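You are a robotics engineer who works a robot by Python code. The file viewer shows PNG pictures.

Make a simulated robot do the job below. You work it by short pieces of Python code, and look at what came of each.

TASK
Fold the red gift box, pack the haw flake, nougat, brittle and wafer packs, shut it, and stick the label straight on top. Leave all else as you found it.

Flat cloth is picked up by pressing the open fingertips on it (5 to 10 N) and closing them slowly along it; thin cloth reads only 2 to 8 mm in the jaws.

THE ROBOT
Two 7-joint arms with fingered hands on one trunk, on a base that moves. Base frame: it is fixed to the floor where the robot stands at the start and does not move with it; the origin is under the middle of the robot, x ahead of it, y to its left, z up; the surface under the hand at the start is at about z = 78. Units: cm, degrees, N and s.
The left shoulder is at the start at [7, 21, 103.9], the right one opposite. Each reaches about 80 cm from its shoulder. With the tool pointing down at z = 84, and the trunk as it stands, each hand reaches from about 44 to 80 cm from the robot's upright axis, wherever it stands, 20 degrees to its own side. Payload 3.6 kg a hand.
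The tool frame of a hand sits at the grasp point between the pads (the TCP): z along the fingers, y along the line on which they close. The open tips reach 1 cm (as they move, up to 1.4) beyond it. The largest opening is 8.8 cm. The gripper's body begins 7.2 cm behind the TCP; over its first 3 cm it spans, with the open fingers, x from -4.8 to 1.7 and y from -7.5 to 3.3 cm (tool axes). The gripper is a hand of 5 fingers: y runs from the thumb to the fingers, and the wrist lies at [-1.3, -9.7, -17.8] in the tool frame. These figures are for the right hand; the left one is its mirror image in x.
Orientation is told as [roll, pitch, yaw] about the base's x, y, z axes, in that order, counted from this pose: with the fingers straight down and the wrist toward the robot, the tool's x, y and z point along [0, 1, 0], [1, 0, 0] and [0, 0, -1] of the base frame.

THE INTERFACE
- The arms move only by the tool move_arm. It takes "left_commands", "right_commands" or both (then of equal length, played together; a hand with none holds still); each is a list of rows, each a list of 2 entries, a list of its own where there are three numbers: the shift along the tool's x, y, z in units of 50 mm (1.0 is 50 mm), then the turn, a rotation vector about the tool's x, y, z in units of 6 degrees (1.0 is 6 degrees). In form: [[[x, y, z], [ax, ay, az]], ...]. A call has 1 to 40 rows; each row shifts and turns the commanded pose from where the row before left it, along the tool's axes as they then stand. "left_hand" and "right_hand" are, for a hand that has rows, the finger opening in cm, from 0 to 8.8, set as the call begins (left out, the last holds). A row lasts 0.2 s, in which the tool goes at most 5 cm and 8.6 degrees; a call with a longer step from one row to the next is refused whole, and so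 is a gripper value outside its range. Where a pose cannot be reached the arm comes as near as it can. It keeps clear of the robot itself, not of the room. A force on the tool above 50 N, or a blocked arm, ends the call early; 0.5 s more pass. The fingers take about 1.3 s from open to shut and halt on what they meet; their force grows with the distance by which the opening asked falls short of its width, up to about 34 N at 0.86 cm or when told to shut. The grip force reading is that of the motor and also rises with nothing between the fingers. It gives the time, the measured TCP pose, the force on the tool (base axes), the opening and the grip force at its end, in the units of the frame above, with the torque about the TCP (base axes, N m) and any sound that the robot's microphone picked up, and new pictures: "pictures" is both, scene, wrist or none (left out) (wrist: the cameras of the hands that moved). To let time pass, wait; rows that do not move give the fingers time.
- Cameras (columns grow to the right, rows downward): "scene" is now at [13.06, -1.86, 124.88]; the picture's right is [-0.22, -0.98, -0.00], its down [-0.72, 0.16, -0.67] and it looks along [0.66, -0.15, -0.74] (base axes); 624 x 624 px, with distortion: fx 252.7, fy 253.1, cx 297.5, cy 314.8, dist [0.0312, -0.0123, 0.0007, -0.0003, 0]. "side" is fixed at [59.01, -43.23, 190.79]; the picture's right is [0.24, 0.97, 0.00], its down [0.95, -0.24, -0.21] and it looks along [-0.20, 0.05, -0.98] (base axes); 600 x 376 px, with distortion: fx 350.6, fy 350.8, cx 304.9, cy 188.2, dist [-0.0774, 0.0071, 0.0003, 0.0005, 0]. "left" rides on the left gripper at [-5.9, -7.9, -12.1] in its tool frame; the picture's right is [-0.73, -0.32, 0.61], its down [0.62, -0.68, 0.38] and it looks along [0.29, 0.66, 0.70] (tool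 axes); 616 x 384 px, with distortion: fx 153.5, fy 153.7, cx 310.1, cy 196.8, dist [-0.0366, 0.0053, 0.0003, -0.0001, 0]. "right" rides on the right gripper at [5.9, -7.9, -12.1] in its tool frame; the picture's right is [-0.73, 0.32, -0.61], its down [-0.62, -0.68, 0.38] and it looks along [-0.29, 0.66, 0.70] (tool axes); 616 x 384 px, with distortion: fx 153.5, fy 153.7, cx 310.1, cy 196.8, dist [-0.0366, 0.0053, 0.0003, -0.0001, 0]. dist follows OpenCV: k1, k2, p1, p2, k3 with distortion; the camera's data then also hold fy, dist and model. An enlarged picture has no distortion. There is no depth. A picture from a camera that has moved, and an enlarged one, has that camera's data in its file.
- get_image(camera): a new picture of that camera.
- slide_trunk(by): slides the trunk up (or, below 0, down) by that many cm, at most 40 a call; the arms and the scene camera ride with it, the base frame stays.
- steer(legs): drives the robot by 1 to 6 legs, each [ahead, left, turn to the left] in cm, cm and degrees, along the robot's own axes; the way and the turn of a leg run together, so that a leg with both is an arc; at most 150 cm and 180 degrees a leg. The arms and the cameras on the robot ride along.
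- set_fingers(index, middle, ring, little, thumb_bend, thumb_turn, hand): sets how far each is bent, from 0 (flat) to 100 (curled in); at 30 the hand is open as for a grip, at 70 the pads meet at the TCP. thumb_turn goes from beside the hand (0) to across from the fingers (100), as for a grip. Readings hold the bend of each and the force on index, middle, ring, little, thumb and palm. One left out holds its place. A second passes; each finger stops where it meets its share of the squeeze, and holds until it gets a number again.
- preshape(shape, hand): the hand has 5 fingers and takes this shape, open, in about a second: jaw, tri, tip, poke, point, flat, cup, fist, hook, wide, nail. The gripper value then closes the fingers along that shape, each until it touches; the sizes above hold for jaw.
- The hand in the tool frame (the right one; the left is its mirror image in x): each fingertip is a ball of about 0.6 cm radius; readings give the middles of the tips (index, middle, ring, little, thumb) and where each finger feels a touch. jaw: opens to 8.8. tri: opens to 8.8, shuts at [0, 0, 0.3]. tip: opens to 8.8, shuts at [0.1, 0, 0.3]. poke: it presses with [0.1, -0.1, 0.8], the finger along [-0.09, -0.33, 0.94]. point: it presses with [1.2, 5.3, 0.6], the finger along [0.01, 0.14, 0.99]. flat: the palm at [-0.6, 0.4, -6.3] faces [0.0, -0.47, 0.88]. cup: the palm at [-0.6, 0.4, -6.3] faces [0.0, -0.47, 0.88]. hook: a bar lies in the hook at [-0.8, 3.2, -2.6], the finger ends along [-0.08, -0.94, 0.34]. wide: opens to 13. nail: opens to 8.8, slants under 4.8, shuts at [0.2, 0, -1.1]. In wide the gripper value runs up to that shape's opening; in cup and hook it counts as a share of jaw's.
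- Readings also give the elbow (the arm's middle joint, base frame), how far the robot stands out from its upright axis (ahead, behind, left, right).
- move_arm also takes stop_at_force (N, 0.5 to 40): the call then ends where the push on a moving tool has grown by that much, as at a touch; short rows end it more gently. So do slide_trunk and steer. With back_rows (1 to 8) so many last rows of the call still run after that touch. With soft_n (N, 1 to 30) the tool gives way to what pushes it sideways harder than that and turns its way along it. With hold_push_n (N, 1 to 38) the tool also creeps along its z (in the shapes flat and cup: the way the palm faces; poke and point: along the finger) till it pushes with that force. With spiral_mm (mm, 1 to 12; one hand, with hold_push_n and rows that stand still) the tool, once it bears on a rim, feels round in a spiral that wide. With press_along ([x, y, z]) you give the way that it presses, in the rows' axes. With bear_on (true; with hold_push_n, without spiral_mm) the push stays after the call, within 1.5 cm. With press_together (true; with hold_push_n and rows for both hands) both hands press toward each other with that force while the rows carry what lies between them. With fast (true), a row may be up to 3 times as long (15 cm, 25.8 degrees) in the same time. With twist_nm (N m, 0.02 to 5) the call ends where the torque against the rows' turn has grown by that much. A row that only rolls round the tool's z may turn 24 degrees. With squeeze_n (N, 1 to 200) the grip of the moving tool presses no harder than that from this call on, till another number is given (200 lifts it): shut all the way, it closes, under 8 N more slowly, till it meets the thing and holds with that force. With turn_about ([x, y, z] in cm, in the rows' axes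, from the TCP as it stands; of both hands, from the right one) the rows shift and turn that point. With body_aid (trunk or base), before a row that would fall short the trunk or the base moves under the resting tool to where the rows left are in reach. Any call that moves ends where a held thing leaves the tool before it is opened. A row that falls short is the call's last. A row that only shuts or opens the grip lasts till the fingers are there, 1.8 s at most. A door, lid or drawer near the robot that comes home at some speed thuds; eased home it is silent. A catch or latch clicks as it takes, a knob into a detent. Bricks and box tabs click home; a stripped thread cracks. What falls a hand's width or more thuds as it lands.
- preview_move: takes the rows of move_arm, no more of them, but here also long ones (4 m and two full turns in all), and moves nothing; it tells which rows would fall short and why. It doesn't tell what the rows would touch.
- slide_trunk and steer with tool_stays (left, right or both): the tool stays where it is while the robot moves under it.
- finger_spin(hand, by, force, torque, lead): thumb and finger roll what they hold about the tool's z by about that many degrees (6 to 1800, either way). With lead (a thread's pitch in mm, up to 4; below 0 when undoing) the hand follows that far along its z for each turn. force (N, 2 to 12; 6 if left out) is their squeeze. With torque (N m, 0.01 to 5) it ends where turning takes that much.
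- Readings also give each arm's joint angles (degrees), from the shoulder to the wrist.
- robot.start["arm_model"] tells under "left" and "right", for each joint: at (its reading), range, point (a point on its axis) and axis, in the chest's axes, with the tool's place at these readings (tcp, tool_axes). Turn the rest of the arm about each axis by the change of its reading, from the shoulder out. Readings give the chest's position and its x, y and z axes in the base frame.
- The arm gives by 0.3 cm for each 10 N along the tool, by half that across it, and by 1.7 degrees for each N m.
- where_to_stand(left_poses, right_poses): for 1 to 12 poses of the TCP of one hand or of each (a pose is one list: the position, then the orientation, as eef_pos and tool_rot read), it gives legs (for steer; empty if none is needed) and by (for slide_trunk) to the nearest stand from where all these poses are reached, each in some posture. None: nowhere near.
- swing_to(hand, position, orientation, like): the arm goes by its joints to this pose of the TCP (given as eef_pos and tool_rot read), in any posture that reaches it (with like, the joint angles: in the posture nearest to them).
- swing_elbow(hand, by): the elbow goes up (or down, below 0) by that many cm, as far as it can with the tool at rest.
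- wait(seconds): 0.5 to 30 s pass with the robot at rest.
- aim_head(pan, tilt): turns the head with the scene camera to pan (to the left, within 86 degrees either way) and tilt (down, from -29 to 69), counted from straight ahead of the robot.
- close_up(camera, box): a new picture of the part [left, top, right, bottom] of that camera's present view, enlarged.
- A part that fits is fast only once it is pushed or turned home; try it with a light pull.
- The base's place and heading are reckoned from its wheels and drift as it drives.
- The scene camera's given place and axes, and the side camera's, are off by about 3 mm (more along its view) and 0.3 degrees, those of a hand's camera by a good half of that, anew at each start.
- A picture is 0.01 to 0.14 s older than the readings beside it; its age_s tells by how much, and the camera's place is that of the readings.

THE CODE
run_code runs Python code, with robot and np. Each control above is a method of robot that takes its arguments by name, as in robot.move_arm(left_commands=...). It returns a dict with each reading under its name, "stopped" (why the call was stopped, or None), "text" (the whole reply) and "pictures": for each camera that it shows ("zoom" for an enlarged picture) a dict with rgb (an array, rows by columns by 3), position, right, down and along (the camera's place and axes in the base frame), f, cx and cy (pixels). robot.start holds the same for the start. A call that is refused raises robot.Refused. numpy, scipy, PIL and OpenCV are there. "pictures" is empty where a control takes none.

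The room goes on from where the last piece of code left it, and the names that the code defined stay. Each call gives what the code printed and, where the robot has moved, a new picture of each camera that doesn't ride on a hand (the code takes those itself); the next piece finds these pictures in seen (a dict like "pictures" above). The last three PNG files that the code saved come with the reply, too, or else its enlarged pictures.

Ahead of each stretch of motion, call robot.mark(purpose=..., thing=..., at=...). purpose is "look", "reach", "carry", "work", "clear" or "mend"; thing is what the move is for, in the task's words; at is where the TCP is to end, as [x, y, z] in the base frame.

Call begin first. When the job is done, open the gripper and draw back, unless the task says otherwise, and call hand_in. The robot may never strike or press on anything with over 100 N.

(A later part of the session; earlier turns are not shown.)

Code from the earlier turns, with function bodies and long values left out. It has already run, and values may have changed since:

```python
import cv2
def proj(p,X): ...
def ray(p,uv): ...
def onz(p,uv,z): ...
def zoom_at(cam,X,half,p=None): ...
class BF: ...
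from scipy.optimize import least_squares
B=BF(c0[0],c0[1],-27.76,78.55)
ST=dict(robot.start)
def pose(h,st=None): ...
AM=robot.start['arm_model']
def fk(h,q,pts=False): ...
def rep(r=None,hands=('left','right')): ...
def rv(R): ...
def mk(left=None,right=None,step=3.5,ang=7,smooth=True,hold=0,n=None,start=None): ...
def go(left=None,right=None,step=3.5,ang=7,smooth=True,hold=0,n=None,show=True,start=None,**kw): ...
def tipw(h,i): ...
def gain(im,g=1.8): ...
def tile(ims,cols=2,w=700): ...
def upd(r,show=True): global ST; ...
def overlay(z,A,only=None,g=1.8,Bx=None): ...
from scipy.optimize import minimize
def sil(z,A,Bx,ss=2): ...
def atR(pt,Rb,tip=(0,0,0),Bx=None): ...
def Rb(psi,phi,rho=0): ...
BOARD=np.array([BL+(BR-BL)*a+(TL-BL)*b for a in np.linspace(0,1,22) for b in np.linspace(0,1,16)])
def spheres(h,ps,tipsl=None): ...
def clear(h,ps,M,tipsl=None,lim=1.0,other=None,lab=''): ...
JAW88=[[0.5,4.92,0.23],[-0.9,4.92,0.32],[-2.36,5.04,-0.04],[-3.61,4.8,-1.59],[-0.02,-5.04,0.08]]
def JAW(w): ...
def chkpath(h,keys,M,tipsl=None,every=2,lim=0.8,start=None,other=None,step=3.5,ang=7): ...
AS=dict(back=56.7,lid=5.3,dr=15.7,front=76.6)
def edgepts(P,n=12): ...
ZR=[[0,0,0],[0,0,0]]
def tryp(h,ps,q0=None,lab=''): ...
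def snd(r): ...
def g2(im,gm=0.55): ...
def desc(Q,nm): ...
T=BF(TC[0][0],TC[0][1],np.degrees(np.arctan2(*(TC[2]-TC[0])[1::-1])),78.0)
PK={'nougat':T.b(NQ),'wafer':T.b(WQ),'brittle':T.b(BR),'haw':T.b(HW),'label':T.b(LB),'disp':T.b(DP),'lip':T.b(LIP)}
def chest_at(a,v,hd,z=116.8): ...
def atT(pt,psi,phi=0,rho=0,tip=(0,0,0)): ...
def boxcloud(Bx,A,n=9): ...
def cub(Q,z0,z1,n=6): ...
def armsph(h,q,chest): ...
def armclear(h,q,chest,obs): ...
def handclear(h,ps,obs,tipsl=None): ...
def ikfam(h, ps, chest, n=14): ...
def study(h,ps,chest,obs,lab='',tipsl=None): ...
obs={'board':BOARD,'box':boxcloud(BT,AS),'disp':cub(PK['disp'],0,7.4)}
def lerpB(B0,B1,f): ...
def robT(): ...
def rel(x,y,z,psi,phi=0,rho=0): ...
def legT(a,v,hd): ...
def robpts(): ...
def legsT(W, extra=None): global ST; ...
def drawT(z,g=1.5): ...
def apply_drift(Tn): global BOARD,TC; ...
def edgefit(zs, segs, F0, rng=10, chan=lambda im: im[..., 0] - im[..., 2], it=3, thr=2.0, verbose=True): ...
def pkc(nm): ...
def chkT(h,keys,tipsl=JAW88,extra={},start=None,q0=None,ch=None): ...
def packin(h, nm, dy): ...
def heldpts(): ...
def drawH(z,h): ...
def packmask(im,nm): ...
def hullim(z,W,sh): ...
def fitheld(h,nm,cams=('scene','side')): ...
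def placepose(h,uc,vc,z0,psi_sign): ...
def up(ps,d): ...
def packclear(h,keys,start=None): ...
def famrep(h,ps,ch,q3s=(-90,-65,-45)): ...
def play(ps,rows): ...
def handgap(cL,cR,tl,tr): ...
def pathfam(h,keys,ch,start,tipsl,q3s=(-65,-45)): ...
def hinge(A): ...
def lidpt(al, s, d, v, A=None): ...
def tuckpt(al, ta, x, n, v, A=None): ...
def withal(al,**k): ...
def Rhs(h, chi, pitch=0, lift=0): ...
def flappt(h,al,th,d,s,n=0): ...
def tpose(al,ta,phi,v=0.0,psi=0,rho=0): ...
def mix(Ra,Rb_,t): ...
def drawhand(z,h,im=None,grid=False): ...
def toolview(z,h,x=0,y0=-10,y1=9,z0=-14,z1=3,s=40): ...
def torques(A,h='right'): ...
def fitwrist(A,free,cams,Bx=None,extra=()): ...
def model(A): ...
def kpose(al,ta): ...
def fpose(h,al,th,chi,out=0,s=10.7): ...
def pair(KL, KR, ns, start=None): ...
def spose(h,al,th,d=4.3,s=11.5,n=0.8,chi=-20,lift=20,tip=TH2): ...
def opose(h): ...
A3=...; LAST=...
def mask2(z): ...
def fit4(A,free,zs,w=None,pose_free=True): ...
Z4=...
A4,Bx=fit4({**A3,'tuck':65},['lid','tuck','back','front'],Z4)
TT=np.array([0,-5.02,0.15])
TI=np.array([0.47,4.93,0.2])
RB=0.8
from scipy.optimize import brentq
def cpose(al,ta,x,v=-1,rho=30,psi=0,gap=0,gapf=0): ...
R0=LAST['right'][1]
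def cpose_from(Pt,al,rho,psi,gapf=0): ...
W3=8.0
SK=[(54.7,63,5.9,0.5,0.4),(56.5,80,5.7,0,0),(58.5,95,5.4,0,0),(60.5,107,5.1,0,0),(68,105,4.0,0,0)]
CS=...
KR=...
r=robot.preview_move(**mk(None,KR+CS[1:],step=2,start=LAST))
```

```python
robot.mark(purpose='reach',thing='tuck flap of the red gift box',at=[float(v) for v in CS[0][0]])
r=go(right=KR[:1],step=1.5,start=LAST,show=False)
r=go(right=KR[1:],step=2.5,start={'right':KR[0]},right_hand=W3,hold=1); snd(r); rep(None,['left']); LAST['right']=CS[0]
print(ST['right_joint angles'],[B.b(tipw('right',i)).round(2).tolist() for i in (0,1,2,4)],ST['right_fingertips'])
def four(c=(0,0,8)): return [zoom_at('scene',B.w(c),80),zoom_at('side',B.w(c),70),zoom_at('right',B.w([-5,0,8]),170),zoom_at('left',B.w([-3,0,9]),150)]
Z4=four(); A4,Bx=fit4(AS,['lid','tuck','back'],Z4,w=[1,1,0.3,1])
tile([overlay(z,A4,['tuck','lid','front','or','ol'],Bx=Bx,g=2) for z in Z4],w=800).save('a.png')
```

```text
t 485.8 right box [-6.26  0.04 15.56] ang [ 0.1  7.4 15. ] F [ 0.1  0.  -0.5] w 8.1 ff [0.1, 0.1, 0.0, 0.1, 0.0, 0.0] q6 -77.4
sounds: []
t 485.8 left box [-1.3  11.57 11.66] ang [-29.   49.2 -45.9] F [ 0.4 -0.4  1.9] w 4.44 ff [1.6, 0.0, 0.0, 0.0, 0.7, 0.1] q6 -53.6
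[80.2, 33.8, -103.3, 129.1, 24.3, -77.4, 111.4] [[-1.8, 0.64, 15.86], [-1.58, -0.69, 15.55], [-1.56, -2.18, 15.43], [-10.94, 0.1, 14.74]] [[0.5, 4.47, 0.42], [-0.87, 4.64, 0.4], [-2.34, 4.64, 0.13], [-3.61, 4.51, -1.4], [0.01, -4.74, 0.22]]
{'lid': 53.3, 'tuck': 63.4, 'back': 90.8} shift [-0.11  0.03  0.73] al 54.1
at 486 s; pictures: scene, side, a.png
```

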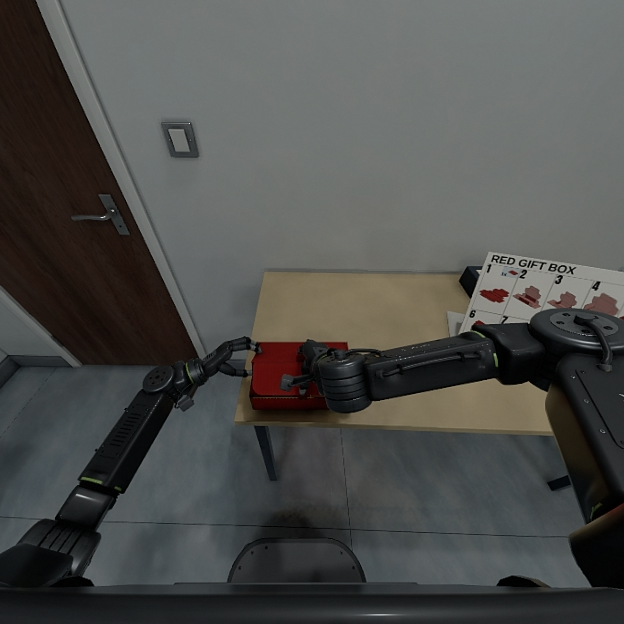

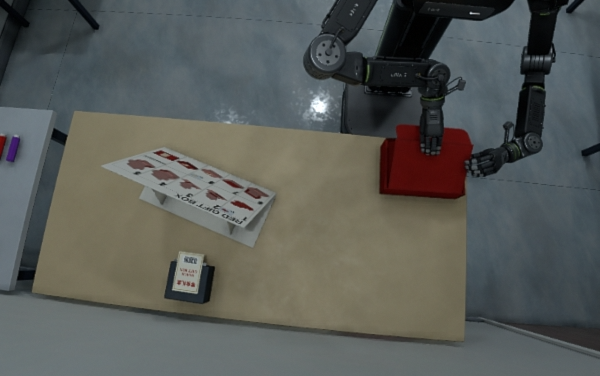

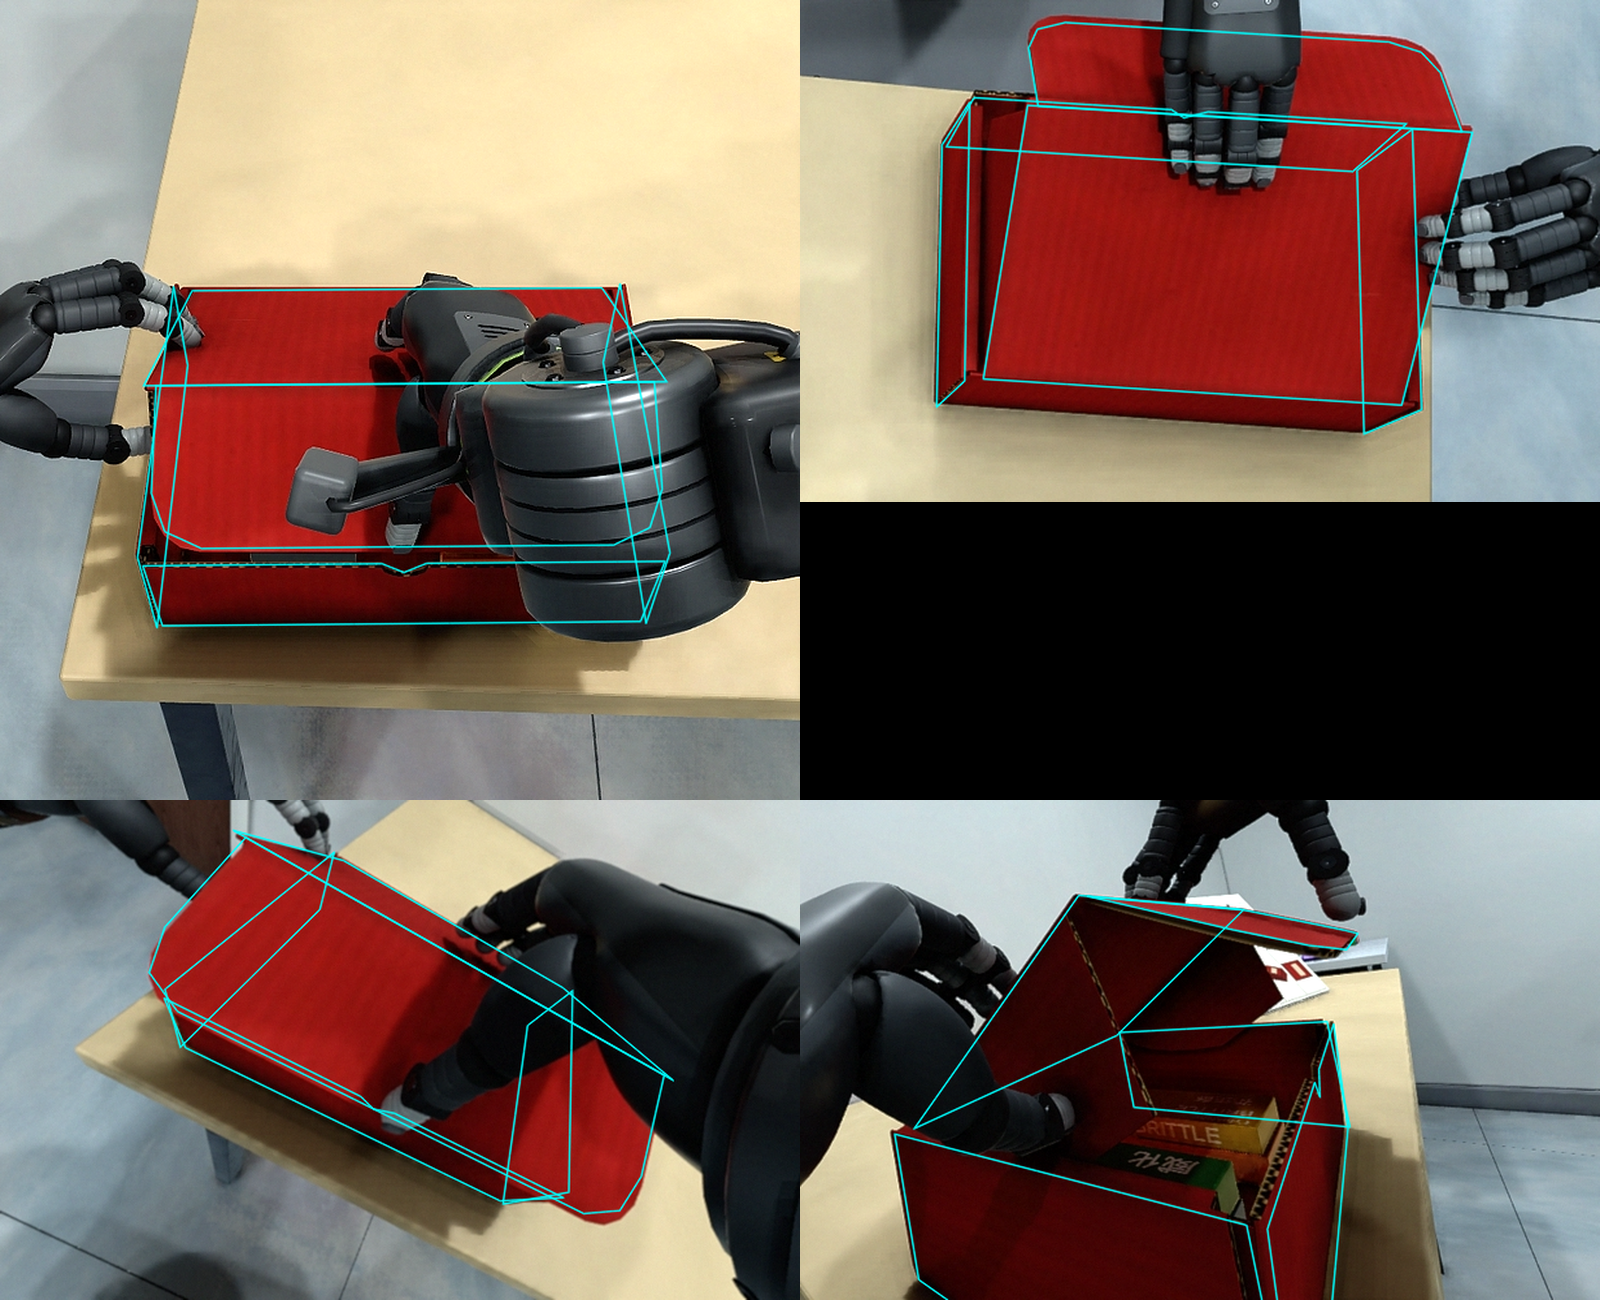

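```python
robot.mark(purpose='work',thing='tuck flap and lid of the red gift box',at=[float(v) for v in CS[-1][0]])
r=go(right=CS[1:4],step=0.55,ang=3,start=LAST,hold=2); snd(r); rep(None,['left']); LAST['right']=CS[3]
print(ST.get('right_touch'),[B.b(tipw('right',i)).round(2).tolist() for i in (0,1,2,4)])
Z4=four(); A4,Bx=fit4(withal(60,tuck=100),['lid','tuck','back'],Z4,w=[1,1,0.3,2])
print('tip',Bx.b(Bx.w(model(A4)['tuck'][3])).round(2))
tile([overlay(z,A4,['tuck','lid','front','or','ol'],Bx=Bx,g=2) for z in Z4],w=800).save('a.png')
```

```text
t 489.1 right box [-3.12  0.11 11.58] ang [-0.2 13.7 14.7] F [-1.3  0.5  2.9] w 7.98 ff [0.5, 1.8, 1.0, 0.0, 3.0, 0.1] q6 -73.3
sounds: []
t 489.1 left box [-1.32 11.55 11.64] ang [-29.   49.2 -45.8] F [-0.5  0.   0.6] w 4.47 ff [0.0, 0.0, 0.0, 0.1, 0.3, 0.0] q6 -53.6
[[0.38, 3.92, 0.81], [-0.98, 4.28, 0.6], [-2.32, 4.31, 0.38], None, [-0.1, -4.22, 0.52]] [[1.28, 0.73, 12.4], [1.53, -0.77, 12.22], [1.46, -2.13, 12.11], [-7.51, 0.15, 10.31]]
{'lid': 57.6, 'tuck': 104.0, 'back': 89.9} shift [-0.09 -0.01  1.06] al 57.5
tip [-7.35 -8.8   9.37]
at 489 s; pictures: scene, side, a.png
```

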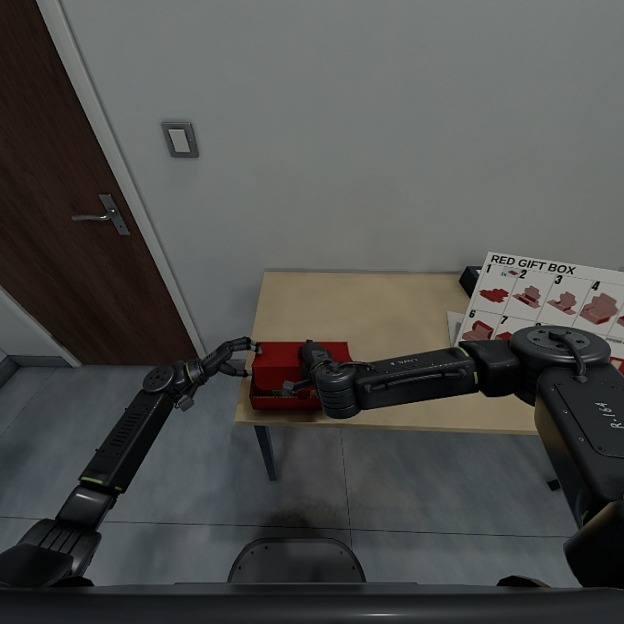

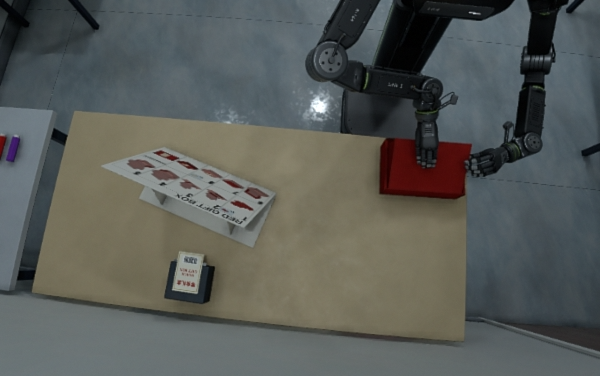

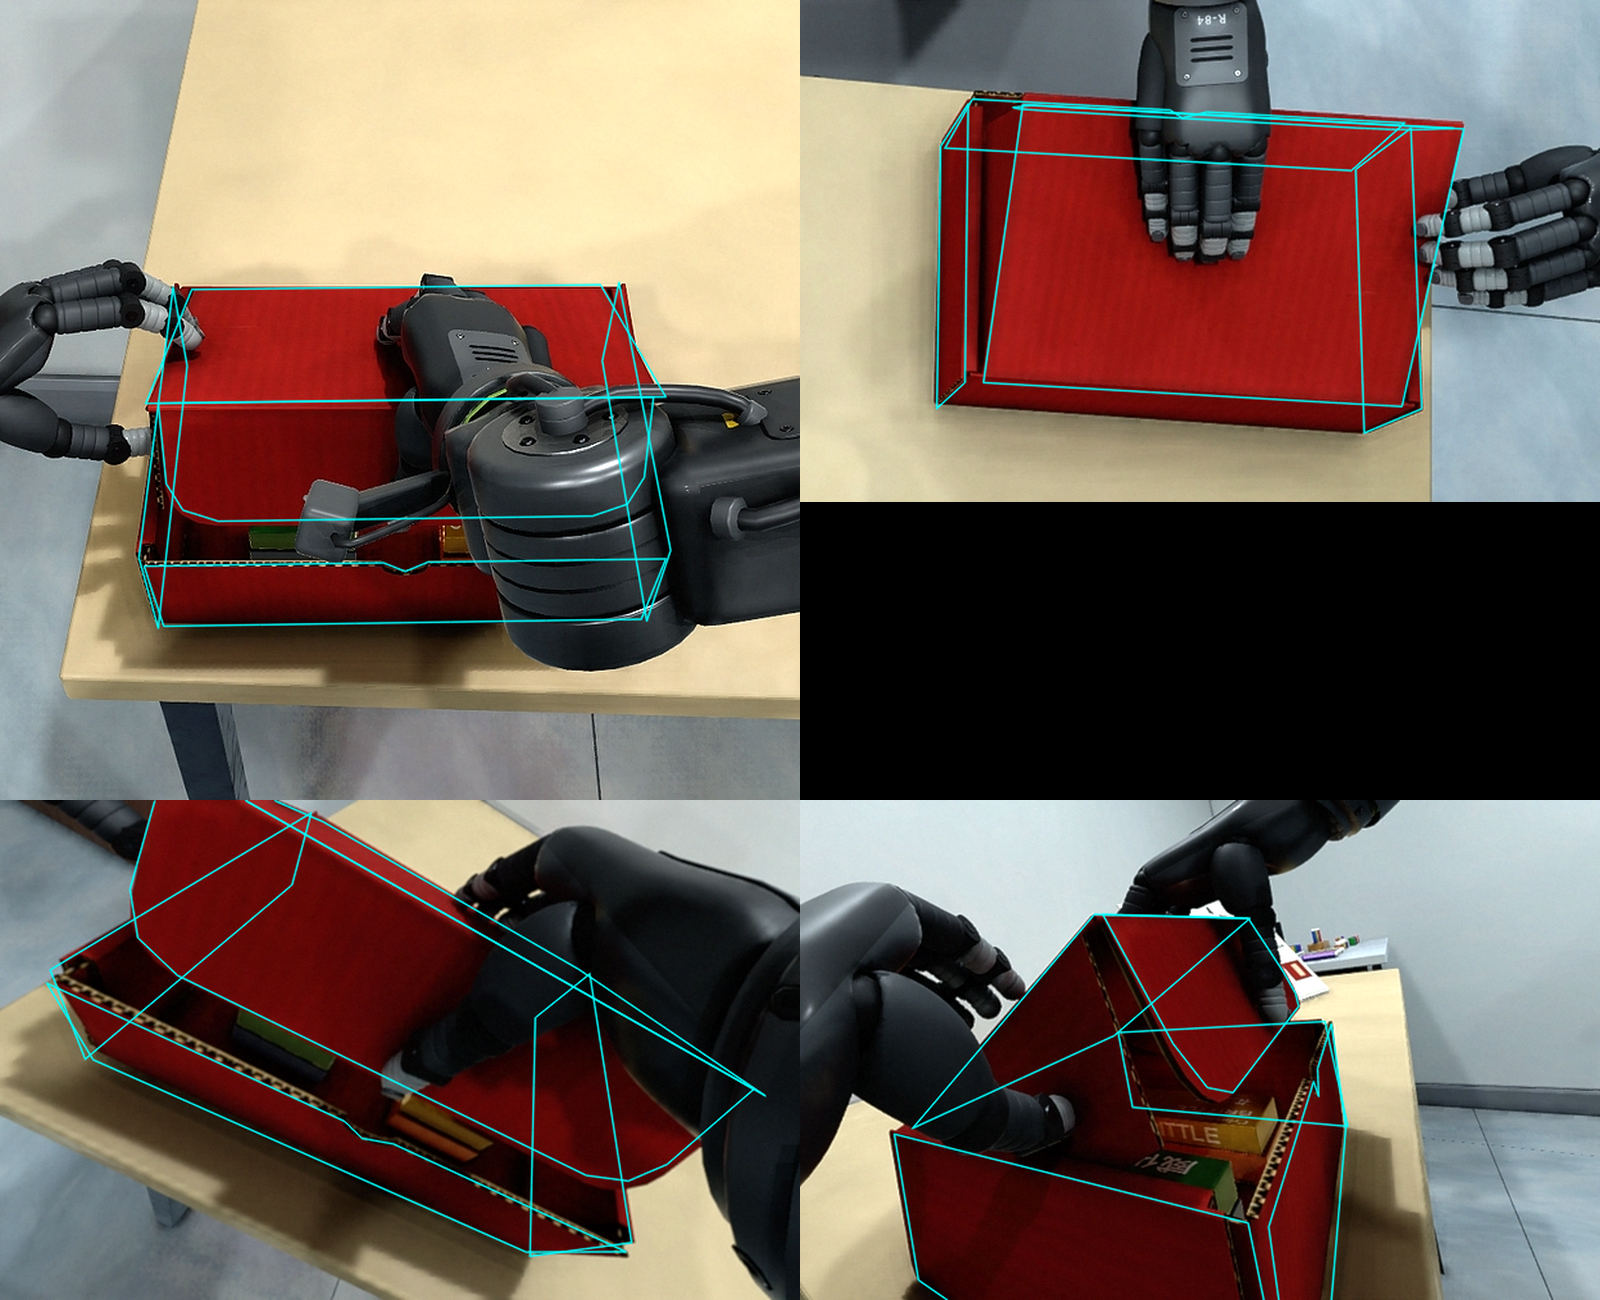

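```python
K5=[cpose(66,106,4.4,v=0,rho=15)[0],cpose(72.5,102,3.3,v=0,rho=15)[0],cpose_from(np.array([-8.9,0,9.25]),80,15,0)[0]]
KL=[up(LAST['left'],[0,3.5,0.8])]
cR=mk(None,K5,step=0.35,ang=2,start=LAST)['right_commands']; cL=mk(KL,None,step=1.2,start=LAST)['left_commands']; cL+=[ZR]*(len(cR)-len(cL)); print(len(cR))
r=upd(robot.move_arm(left_commands=cL,right_commands=cR,stop_at_force=14)); snd(r); LAST={'left':KL[0],'right':K5[-1]}
print(ST.get('right_touch'),[B.b(tipw('right',i)).round(2).tolist() for i in (0,1,2,4)])
Z4=four(); A4,Bx=fit4(withal(78,tuck=98),['lid','back'],Z4,w=[1,1,0.3,2])
tile([overlay(z,A4,['tuck','lid','front'],Bx=Bx,g=2.2) for z in Z4],w=800).save('a.png')
```

```text
10
t 492.5 left box [-1.43 15.06 12.61] ang [-29.   49.2 -45.8] F [ 0.8 -0.1 -0.4] w 4.47 ff [0.0, 0.0, 0.1, 0.0, 0.1, 0.0] q6 -57.3
t 492.5 right box [-4.4   0.03 10.01] ang [-0.1  5.8 14.7] F [1.4 0.3 4.9] w 8.09 ff [0.0, 4.2, 0.7, 0.0, 0.1, 0.0] q6 -70.2
sounds: []
[None, [-1.16, 5.07, 0.86], [-2.4, 4.64, 0.36], None, None] [[0.03, 0.6, 10.16], [0.51, -0.8, 10.04], [0.46, -2.2, 9.89], [-8.83, 0.07, 9.26]]
{'lid': 75.2, 'back': 90.9} shift [-0.08  0.    0.74] al 76.1
at 492 s; pictures: scene, side, a.png
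```

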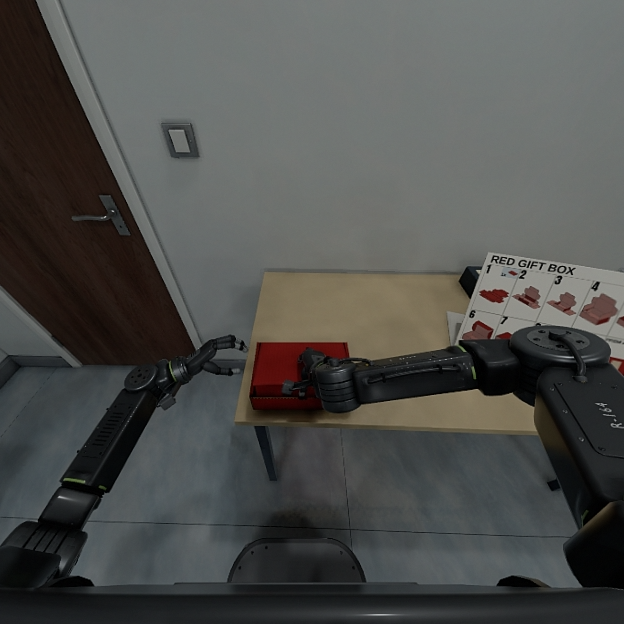

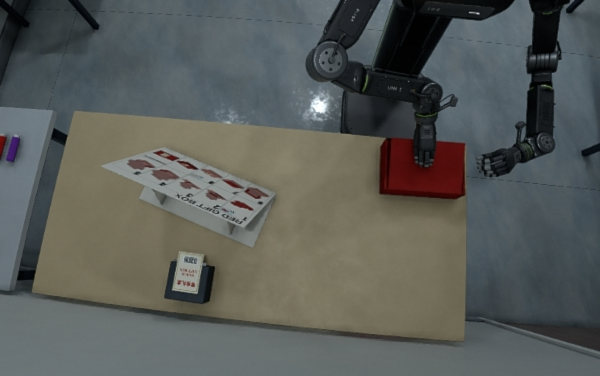

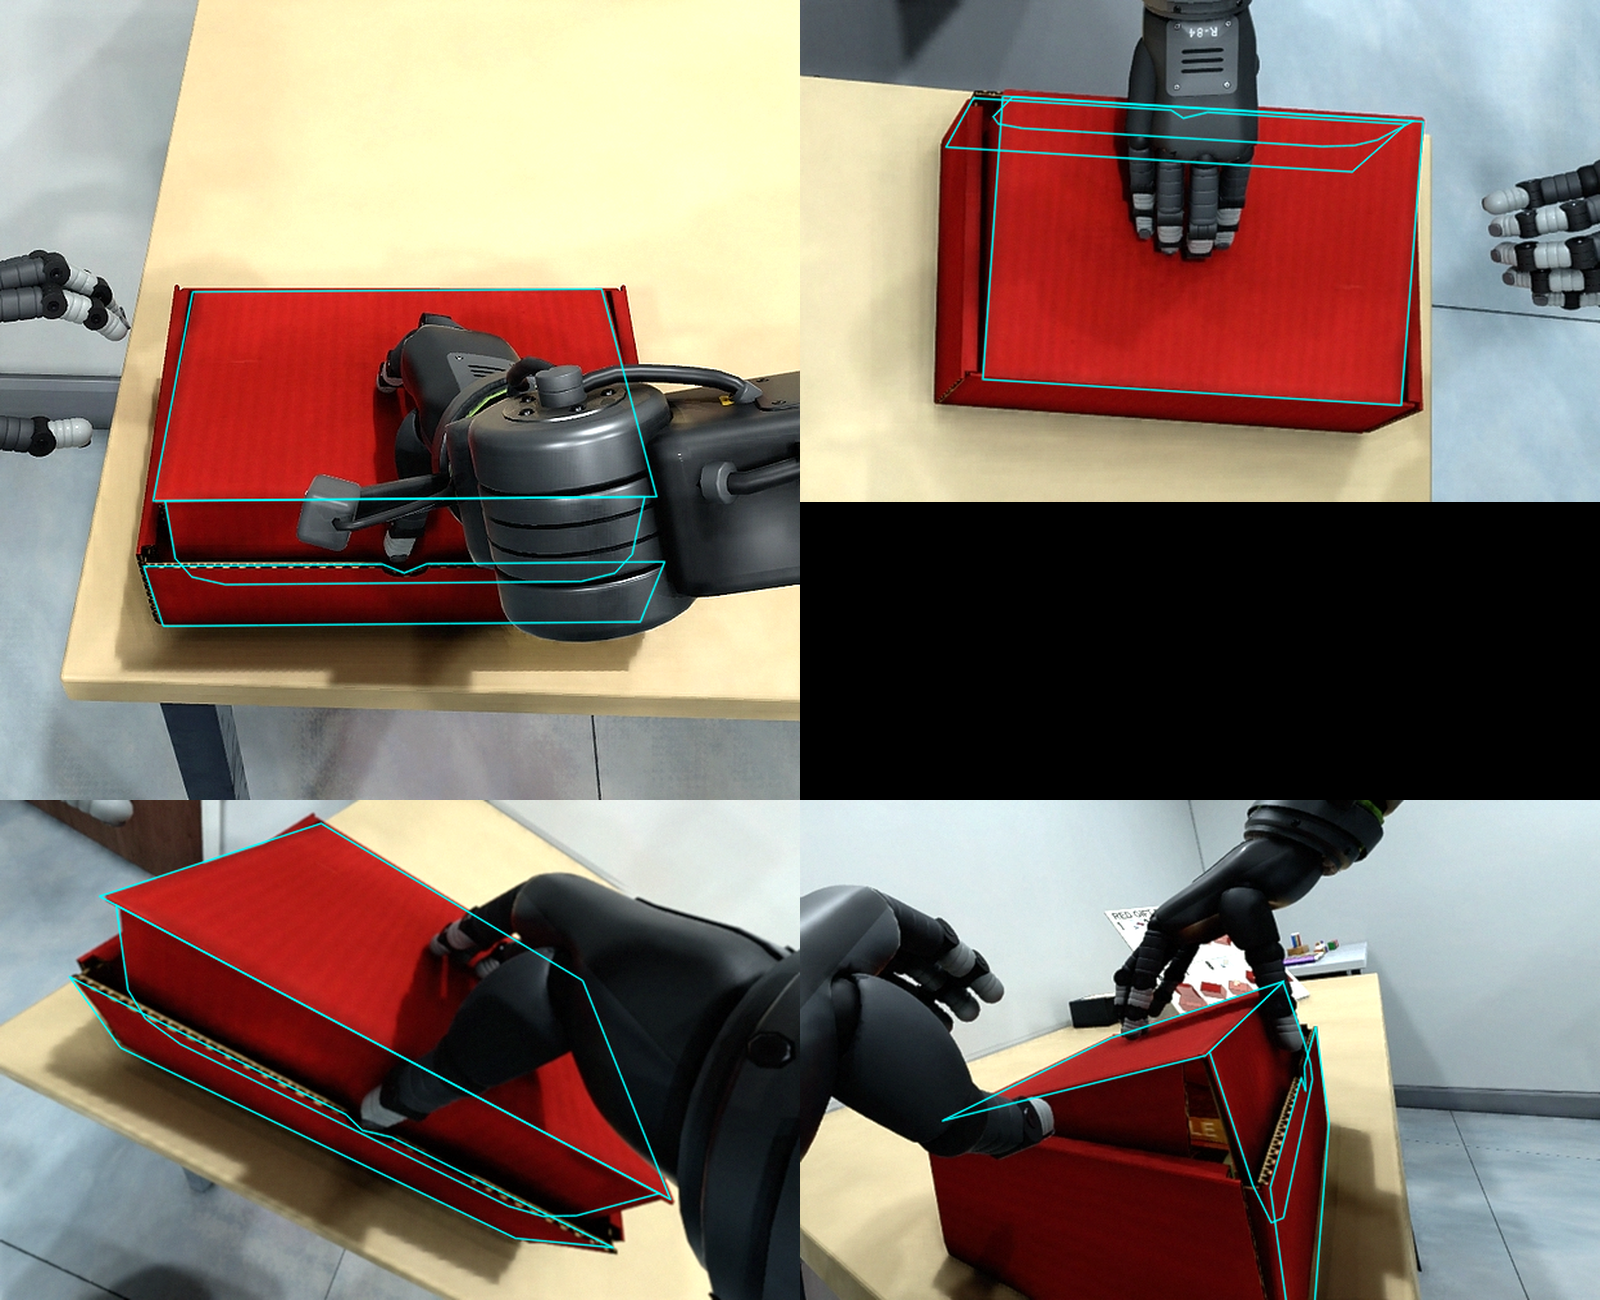

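```python
K6=[cpose_from(np.array([-9.15,0,9.0]),88,15,0)[0],cpose_from(np.array([-9.2,0,8.7]),90,15,0,gapf=-0.75)[0]]
r=go(right=K6,step=0.3,ang=2,start=LAST,hold=2,stop_at_force=8); snd(r); LAST['right']=K6[-1]
print(ST.get('right_touch'),[B.b(tipw('right',i)).round(2).tolist() for i in (0,1,2,4)])
Z4=four(); A4,Bx=fit4(withal(89,tuck=90),['lid','back'],Z4,w=[1,1,0.3,2])
tile([g2(z['rgb'],0.7) for z in Z4],w=800).save('a.png')
```

```text
STOPPED: stopped in row 8 (right hand): the force on the tool changed by as much as was asked; the commanded pose now lies on the row's line, as far along as the tool got
t 494.7 right box [-4.41  0.09  8.87] ang [ 0.  -2.8 14.5] F [1.5 0.1 2. ] w 7.98 ff [0.0, 2.4, 0.1, 0.0, 0.0, 0.0] q6 -65.7
sounds: []
[None, [-1.41, 4.49, 0.98], None, None, None] [[0.21, 0.64, 8.54], [-0.04, -0.74, 8.06], [0.12, -2.16, 8.14], [-9.04, 0.2, 8.87]]
{'lid': 90.8, 'back': 90.6} shift [-0.06  0.03  0.59] al 91.4
at 495 s; pictures: scene, side, a.png
```

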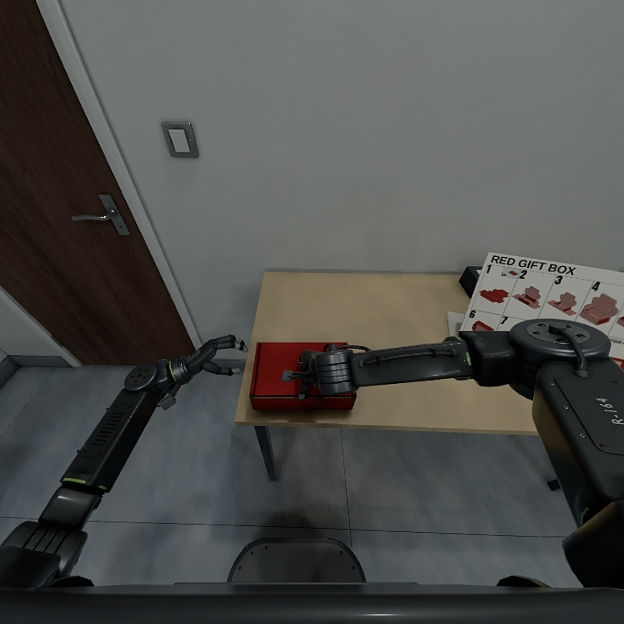

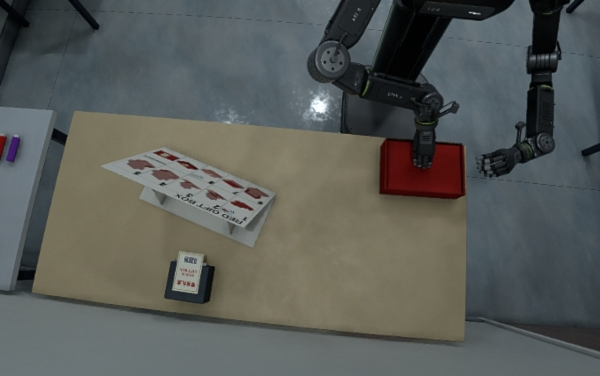

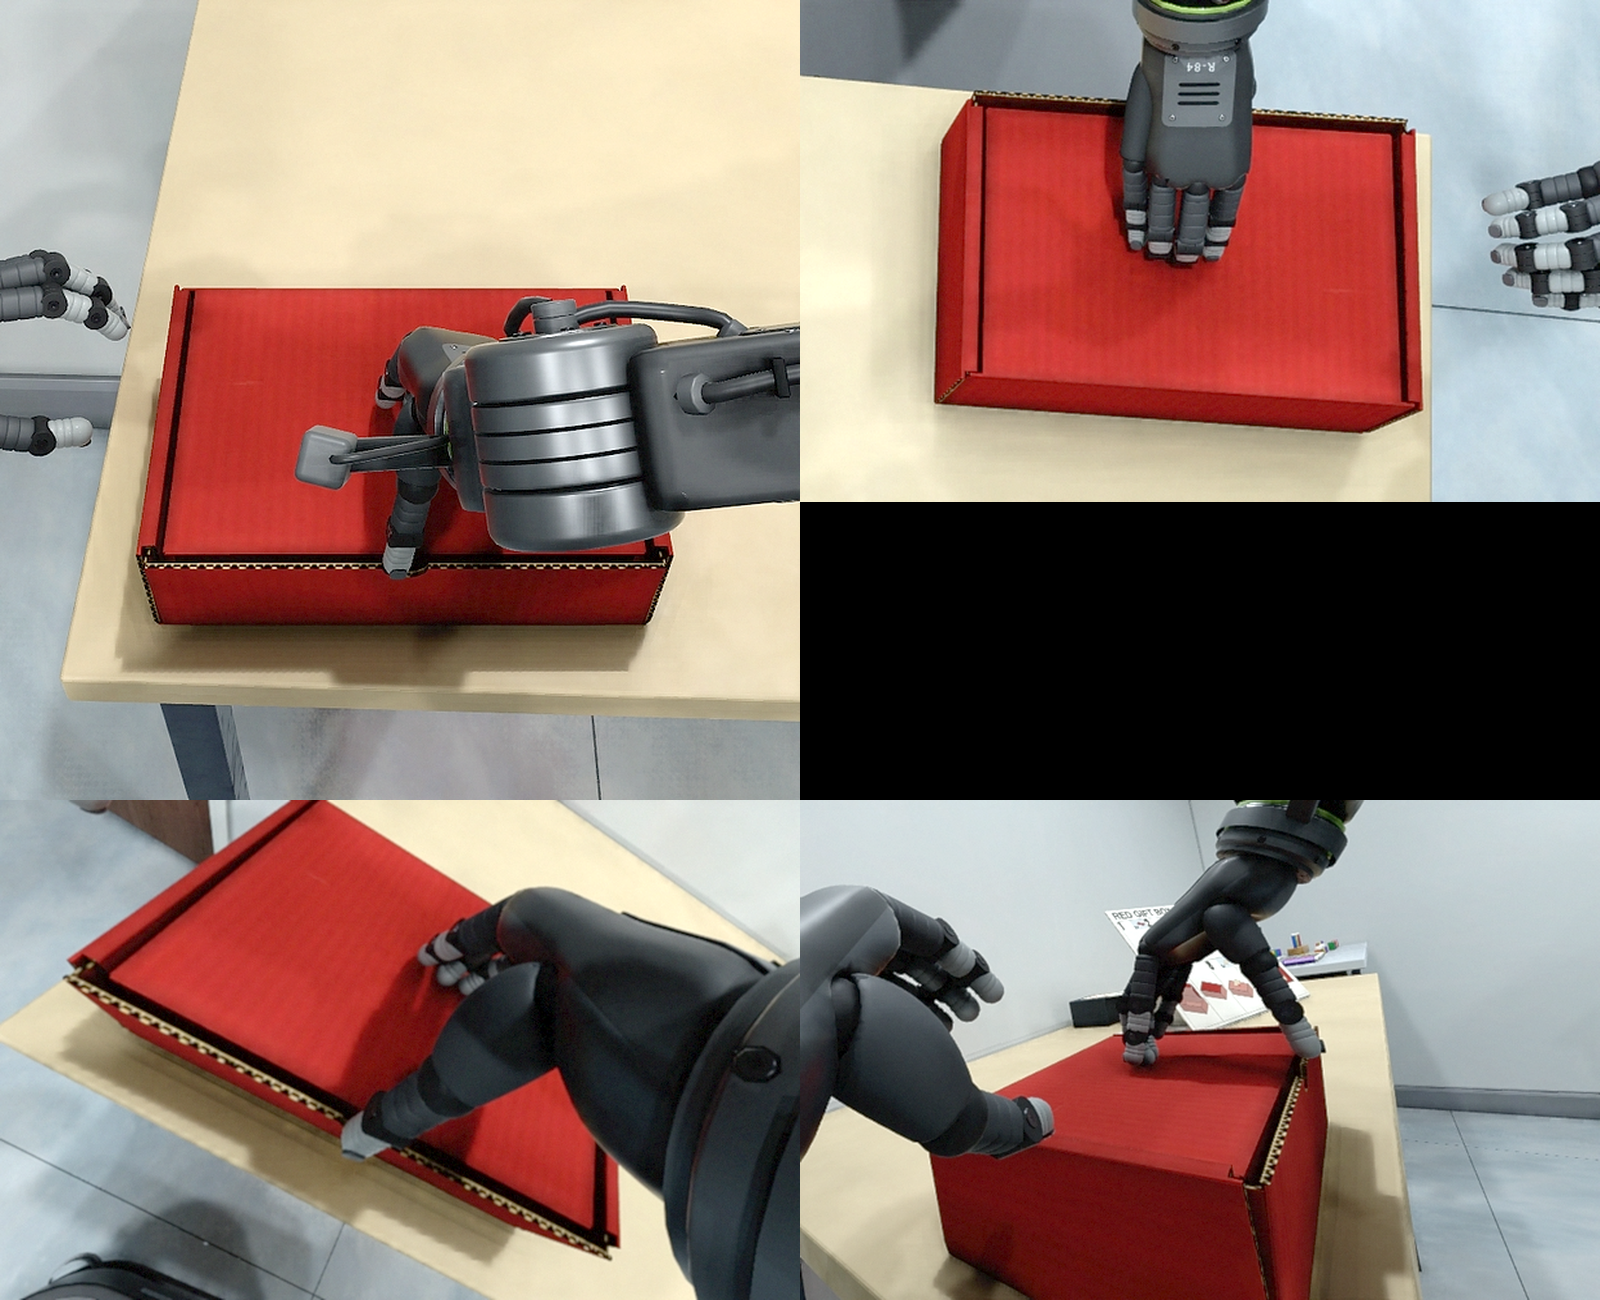

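```python
B.set(Bx.x,Bx.y,Bx.a); AS.update(back=90.6,lid=90,tuck=90,dl=90,dr=90); obs['box']=boxcloud(B,AS)
Bt=T.b(BOARD); print(len(Bt),Bt[-120:].round(0)[::6].tolist())
zs=[zoom_at('side',T.w([32,-86,5]),85)]
im=gain(zs[0]['rgb'],1.5).copy()
for q in proj(zs[0],BOARD): cv2.circle(im,(int(q[0]),int(q[1])),1,(255,0,255),-1)
tile([im],cols=1,w=1300).save('a.png')
LC=(PK['label'][0]+PK['label'][1])/2; print(LC)
def lpose(beta,phi,depth=1.55,v=None,rho=0): return atT([LC[0]+depth,LC[1] if v is None else v,7.47],beta,phi,rho,(0,0,0.3))
for beta in(25,35,45,55):
    for phi in(48,58):
        print(beta,phi,handclear('right',lpose(beta,phi),{k:obs[k] for k in('board','disp')},JAW(3.0)))
```

```text
352 [[23.0, -92.0, 14.0], [28.0, -94.0, 25.0], [18.0, -93.0, 7.0], [24.0, -95.0, 18.0], [14.0, -94.0, 0.0], [19.0, -96.0, 11.0], [25.0, -97.0, 21.0], [15.0, -96.0, 4.0], [21.0, -98.0, 14.0], [27.0, -100.0, 25.0], [16.0, -99.0, 7.0], [22.0, -100.0, 18.0], [12.0, -100.0, 0.0], [18.0, -101.0, 11.0], [24.0, -103.0, 21.0], [13.0, -102.0, 4.0], [19.0, -104.0, 14.0], [25.0, -105.0, 25.0], [15.0, -105.0, 7.0], [20.0, -106.0, 18.0]]
[ 44.9  -85.8    7.47]
25 48 {'board': (1.2, 'wrist'), 'disp': (0.8, 'index3'), 'table': (5.0, 'thumb3')}
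25 58 {'board': (2.6, 'wrist'), 'disp': (1.2, 'index3'), 'table': (2.9, 'wrist')}
35 48 {'board': (3.5, 'wrist'), 'disp': (0.9, 'index3'), 'table': (5.0, 'thumb3')}
35 58 {'board': (5.0, 'wrist'), 'disp': (1.2, 'ring3'), 'table': (2.9, 'wrist')}
45 48 {'board': (6.1, 'wrist'), 'disp': (0.8, 'middle3'), 'table': (5.0, 'thumb3')}
45 58 {'board': (7.7, 'wrist'), 'disp': (1.2, 'middle3'), 'table': (2.9, 'wrist')}
55 48 {'disp': (0.8, 'middle3'), 'table': (5.0, 'thumb3')}
55 58 {'disp': (1.1, 'middle3'), 'table': (2.9, 'wrist')}
at 495 s; pictures: a.png
```

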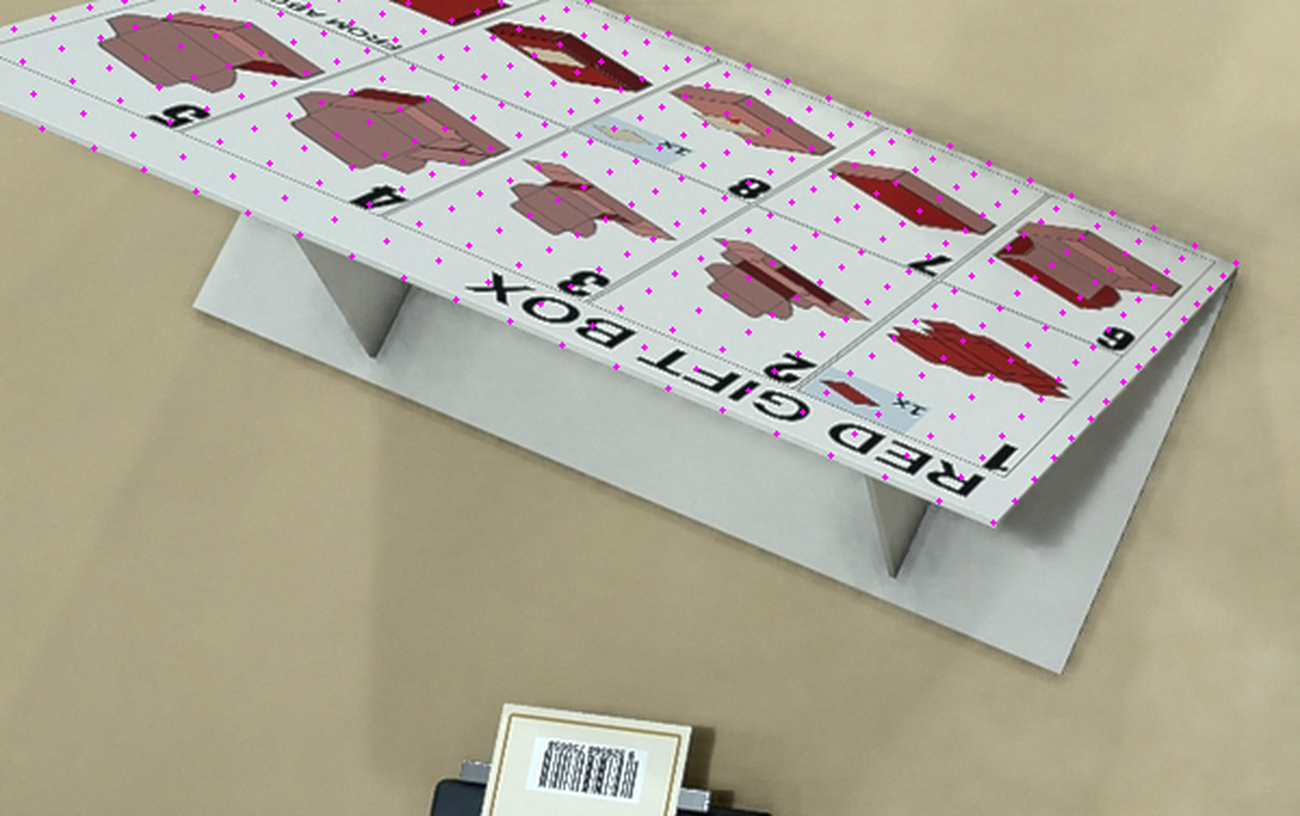

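```python
z=zs[0]; k=z['rgb'].shape[1]/1300
nb=np.array([40.1,-12.1,0]); nb=nb/np.linalg.norm(nb); tb=np.array([-nb[1],nb[0],0])
G=[]
for tip,upp in(((374,358),(296,237)),((893,577),(866,477))):
    P0=T.b(onz(z,np.array([tip],float)*k,78.3))[0]; o=T.b(z['position']); d=T.R.T@ray(z,np.array([upp],float)*k)[0]
    t=((P0-o)@tb)/(d@tb); P1=o+t*d; print(P0.round(1),P1.round(1))
    # meet the board's plane
    Q0=np.array([22.2,-63.6,0.3]); npl=np.cross([10.1-22.2,-103.7+63.6,0],[36.9-22.2,-67.9+63.6,26.3]); s=((Q0-P0)@npl)/((P1-P0)@npl); P2=P0+s*(P1-P0); P3=P0-nb*((P0-Q0)@nb); print('  top',P2.round(1))
    G.append(np.vstack([np.linspace(P0+(P3-P0)*f,P2,10) for f in(0,0.25,0.5)]))
FP=np.array([[22.2,-63.6,.3],[10.1,-103.7,.3],[28.5,-109.2,.3],[41,-68.9,.3]])
obs['board']=np.vstack([BOARD,T.w(np.vstack(G)),T.w(edgepts(FP,15))])
for beta in(35,45,55,65,80):
    for phi in(45,52,58):
        print(beta,phi,handclear('right',lpose(beta,phi),{k:obs[k] for k in('board',)},JAW(3.0)))
```

```text
[  30.7 -100.5    0.3] [ 27.5 -99.5  11.7]
  top [ 24.7 -98.7  21.9]
[ 37.9 -76.4   0.3] [ 34.8 -75.4  11.8]
  top [ 32.1 -74.6  22. ]
35 45 {'board': (-1.8, 'wrist'), 'table': (5.1, 'thumb3')}
35 52 {'board': (-2.9, 'wrist'), 'table': (4.9, 'thumb3')}
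35 58 {'board': (-3.4, 'wrist'), 'table': (2.9, 'wrist')}
45 45 {'board': (0.4, 'wrist'), 'table': (5.1, 'thumb3')}
45 52 {'board': (-0.6, 'wrist'), 'table': (4.9, 'thumb3')}
45 58 {'board': (-1.3, 'wrist'), 'table': (2.9, 'wrist')}
55 45 {'board': (3.5, 'wrist'), 'table': (5.1, 'thumb3')}
55 52 {'board': (2.7, 'wrist'), 'table': (4.9, 'thumb3')}
55 58 {'board': (2.1, 'wrist'), 'table': (2.9, 'wrist')}
65 45 {'board': (4.6, 'cam'), 'table': (5.1, 'thumb3')}
65 52 {'board': (3.9, 'cam'), 'table': (4.9, 'thumb3')}
65 58 {'board': (3.6, 'cam'), 'table': (2.9, 'wrist')}
80 45 {'board': (7.6, 'cam'), 'table': (5.1, 'thumb3')}
80 52 {'board': (7.1, 'cam'), 'table': (4.9, 'thumb3')}
80 58 {'board': (6.6, 'cam'), 'table': (2.9, 'wrist')}
at 495 s; pictures: none, as the robot has not moved
```

```python
def famrep2(h,ps,ch,q0,q3s=(-90,-65,-45,-25)):
    lo,hi=np.array(AM[h]['range']).T; pc=ch[1].T@(ps[0]-ch[0]); Rc=ch[1].T@ps[1]; out=[]
    for q3 in q3s:
        def f(q):
            a,Ra=fk(h,q)[:2]; return np.r_[a-pc,rv(Ra.T@Rc)/3,(q[2]-q3)*0.02]
        s=least_squares(f,np.clip(q0,lo+.1,hi-.1),bounds=(lo,hi),max_nfev=60)
        if np.linalg.norm(s.fun[:6])<0.1:
            c=armclear(h,s.x,ch,{k:obs[k] for k in('board',)}); out.append('q3 %d q4 %d q6 %d m%d bd %.1f tb %.1f'%(s.x[2],s.x[3],s.x[5],np.min(np.minimum(s.x-lo,hi-s.x)),c['board'],c.get('table',99)))
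    return out
cz=ST['chest position'][2]; print(cz)
for beta in(62,72):
    ps=lpose(beta,50); print('beta',beta,'wrist',T.b(ps[0]+ps[1]@[-1.3,-9.7,-17.8]).round(1))
    for S in[(-10,-100,18),(-10,-104,10),(-12,-106,20),(-16,-104,25)]:
        print('  ',S,famrep2('right',ps,chest_at(*S,cz),np.array([40,45,-60,80,110,-30,-50.])))
```

```text
120.25
beta 62 wrist [  38.2 -104.2   11.7]
   (-10, -100, 18) ['q3 -49 q4 82 q6 -9 m0 bd 5.6 tb 6.3', 'q3 -48 q4 82 q6 -9 m0 bd 5.5 tb 6.2', 'q3 -44 q4 82 q6 -10 m16 bd 5.4 tb 6.2', 'q3 -25 q4 82 q6 -22 m39 bd 4.5 tb 6.2']
   (-10, -104, 10) ['q3 -89 q4 69 q6 20 m43 bd 5.6 tb 6.2', 'q3 -65 q4 69 q6 10 m40 bd 5.6 tb 6.2', 'q3 -45 q4 69 q6 -15 m33 bd 5.0 tb 6.2', 'q3 -25 q4 69 q6 -28 m22 bd 4.1 tb 6.2']
   (-12, -106, 20) ['q3 -89 q4 73 q6 23 m52 bd 5.6 tb 6.2', 'q3 -49 q4 73 q6 -8 m0 bd 5.6 tb 6.2', 'q3 -44 q4 73 q6 -9 m19 bd 5.4 tb 6.2', 'q3 -25 q4 73 q6 -21 m32 bd 4.6 tb 6.2']
   (-16, -104, 25) ['q3 -45 q4 70 q6 -13 m0 bd 5.4 tb 6.3', 'q3 -44 q4 70 q6 -13 m0 bd 5.3 tb 6.2', 'q3 -44 q4 70 q6 -13 m0 bd 5.3 tb 6.2', 'q3 -25 q4 70 q6 -21 m41 bd 4.6 tb 6.2']
beta 72 wrist [  41.5 -105.3   11.7]
   (-10, -100, 18) ['q3 -56 q4 75 q6 -21 m0 bd 8.6 tb 6.2', 'q3 -56 q4 75 q6 -21 m0 bd 8.6 tb 6.2', 'q3 -45 q4 75 q6 -24 m22 bd 8.2 tb 6.2', 'q3 -25 q4 75 q6 -35 m40 bd 6.9 tb 6.2']
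   (-10, -104, 10) ['q3 -65 q4 61 q6 -23 m0 bd 8.5 tb 6.2', 'q3 -64 q4 61 q6 -23 m1 bd 8.5 tb 6.2', 'q3 -45 q4 61 q6 -30 m32 bd 7.6 tb 6.2', 'q3 -25 q4 61 q6 -40 m23 bd 5.5 tb 6.2']
   (-12, -106, 20) ['q3 -57 q4 65 q6 -21 m0 bd 8.7 tb 6.2', 'q3 -57 q4 65 q6 -21 m0 bd 8.6 tb 6.2', 'q3 -45 q4 65 q6 -24 m24 bd 8.3 tb 6.2', 'q3 -25 q4 65 q6 -34 m33 bd 7.1 tb 6.2']
   (-16, -104, 25) ['q3 -52 q4 61 q6 -27 m0 bd 7.7 tb 6.3', 'q3 -52 q4 61 q6 -27 m0 bd 7.7 tb 6.2', 'q3 -44 q4 61 q6 -28 m12 bd 7.4 tb 6.2', 'q3 -25 q4 61 q6 -35 m41 bd 6.2 tb 6.2']
at 495 s; pictures: none, as the robot has not moved
```

```python
RT=rel(43,-33,17,56,50,0); LT=rel(40,34,16,-86,0,12)
pR=pose('right'); pL=pose('left')
KR=[up(pR,[0,0,1.5]),(B.w([-5,-4,14]),mix(pR[1],RT[1],0.15)),RT]
KL=[(B.w([-3,20,15]),mix(pL[1],LT[1],0.3)),LT]
M=model(AS); chkpath('right',KR,M,JAW(8),lim=2); chkpath('left',KL,M,JAW(4.4),lim=3)
r=robot.preview_move(**mk(KL,KR)); print(r['text'].split('\n')[0][:400])
if 'every row' in r['text']:
    robot.mark(purpose='clear',thing='red gift box',at=[float(v) for v in RT[0]])
    r=go(left=KL,right=KR,left_hand=0.3); snd(r); print(ST['left_joint angles'],ST['right_joint angles'])
    Z4=[zoom_at('scene',B.w([0,0,5]),65),zoom_at('side',B.w([0,0,5]),55),zoom_at('right',B.w([0,0,6]),70),zoom_at('left',B.w([0,0,6]),70)]
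    A4,Bx=fit4(AS,['lid','back','front'],Z4)
    tile([g2(z['rgb'],0.7) for z in Z4],w=800).save('a.png')
    LG=legsT([(-44,-98,8),(-10,-100,14)])
```

```text
right 12 rows; near: {'lid': (1.6, 'ring3', '1/12')}
left 12 rows; near: {}
every row is in reach
t 499.1 left box [-10.59  35.07  15.73] ang [-86.1   0.1  12. ] F [-0.1 -0.1 -0.1] w 0.24 ff [0.0, 0.0, 0.1, 0.1, 0.0, 0.0] q6 -67.4
t 499.1 right box [ -7.74 -31.9   16.66] ang [55.2 49.5  0.7] F [ 0.3 -0.3 -0.6] w 8.14 ff [0.1, 0.1, 0.1, 0.0, 0.0, 0.0] q6 53.9
sounds: []
[-12.1, 73.8, 7.2, 113.1, 104.7, -67.4, -75.6] [-21.5, 65.3, 5.3, 95.3, -18.9, 53.9, 75.0]
{'lid': 90.8, 'back': 90.0, 'front': 86.0} shift [-0.01 -0.07 -0.13] al 90.8
(-44, -98, 8) [-11.7 -79.9   6.3] {'board': (13.0, np.float64(0.76), array([   7., -107.,   21.])), 'box': (8.8, np.float64(0.28), array([-1., -4., 16.])), 'disp': (42.7, np.float64(0.38), array([  7., -78.,  21.]))}
(-10, -100, 14) [33.  -8.5  6. ] {'board': (10.1, np.float64(1.0), array([ 23., -58.,  17.])), 'box': (26.4, np.float64(0.97), array([ 14., -49.,  34.])), 'disp': (29.9, np.float64(1.0), array([  42., -119.,   20.]))}
at 499 s; pictures: scene, side, a.png
```

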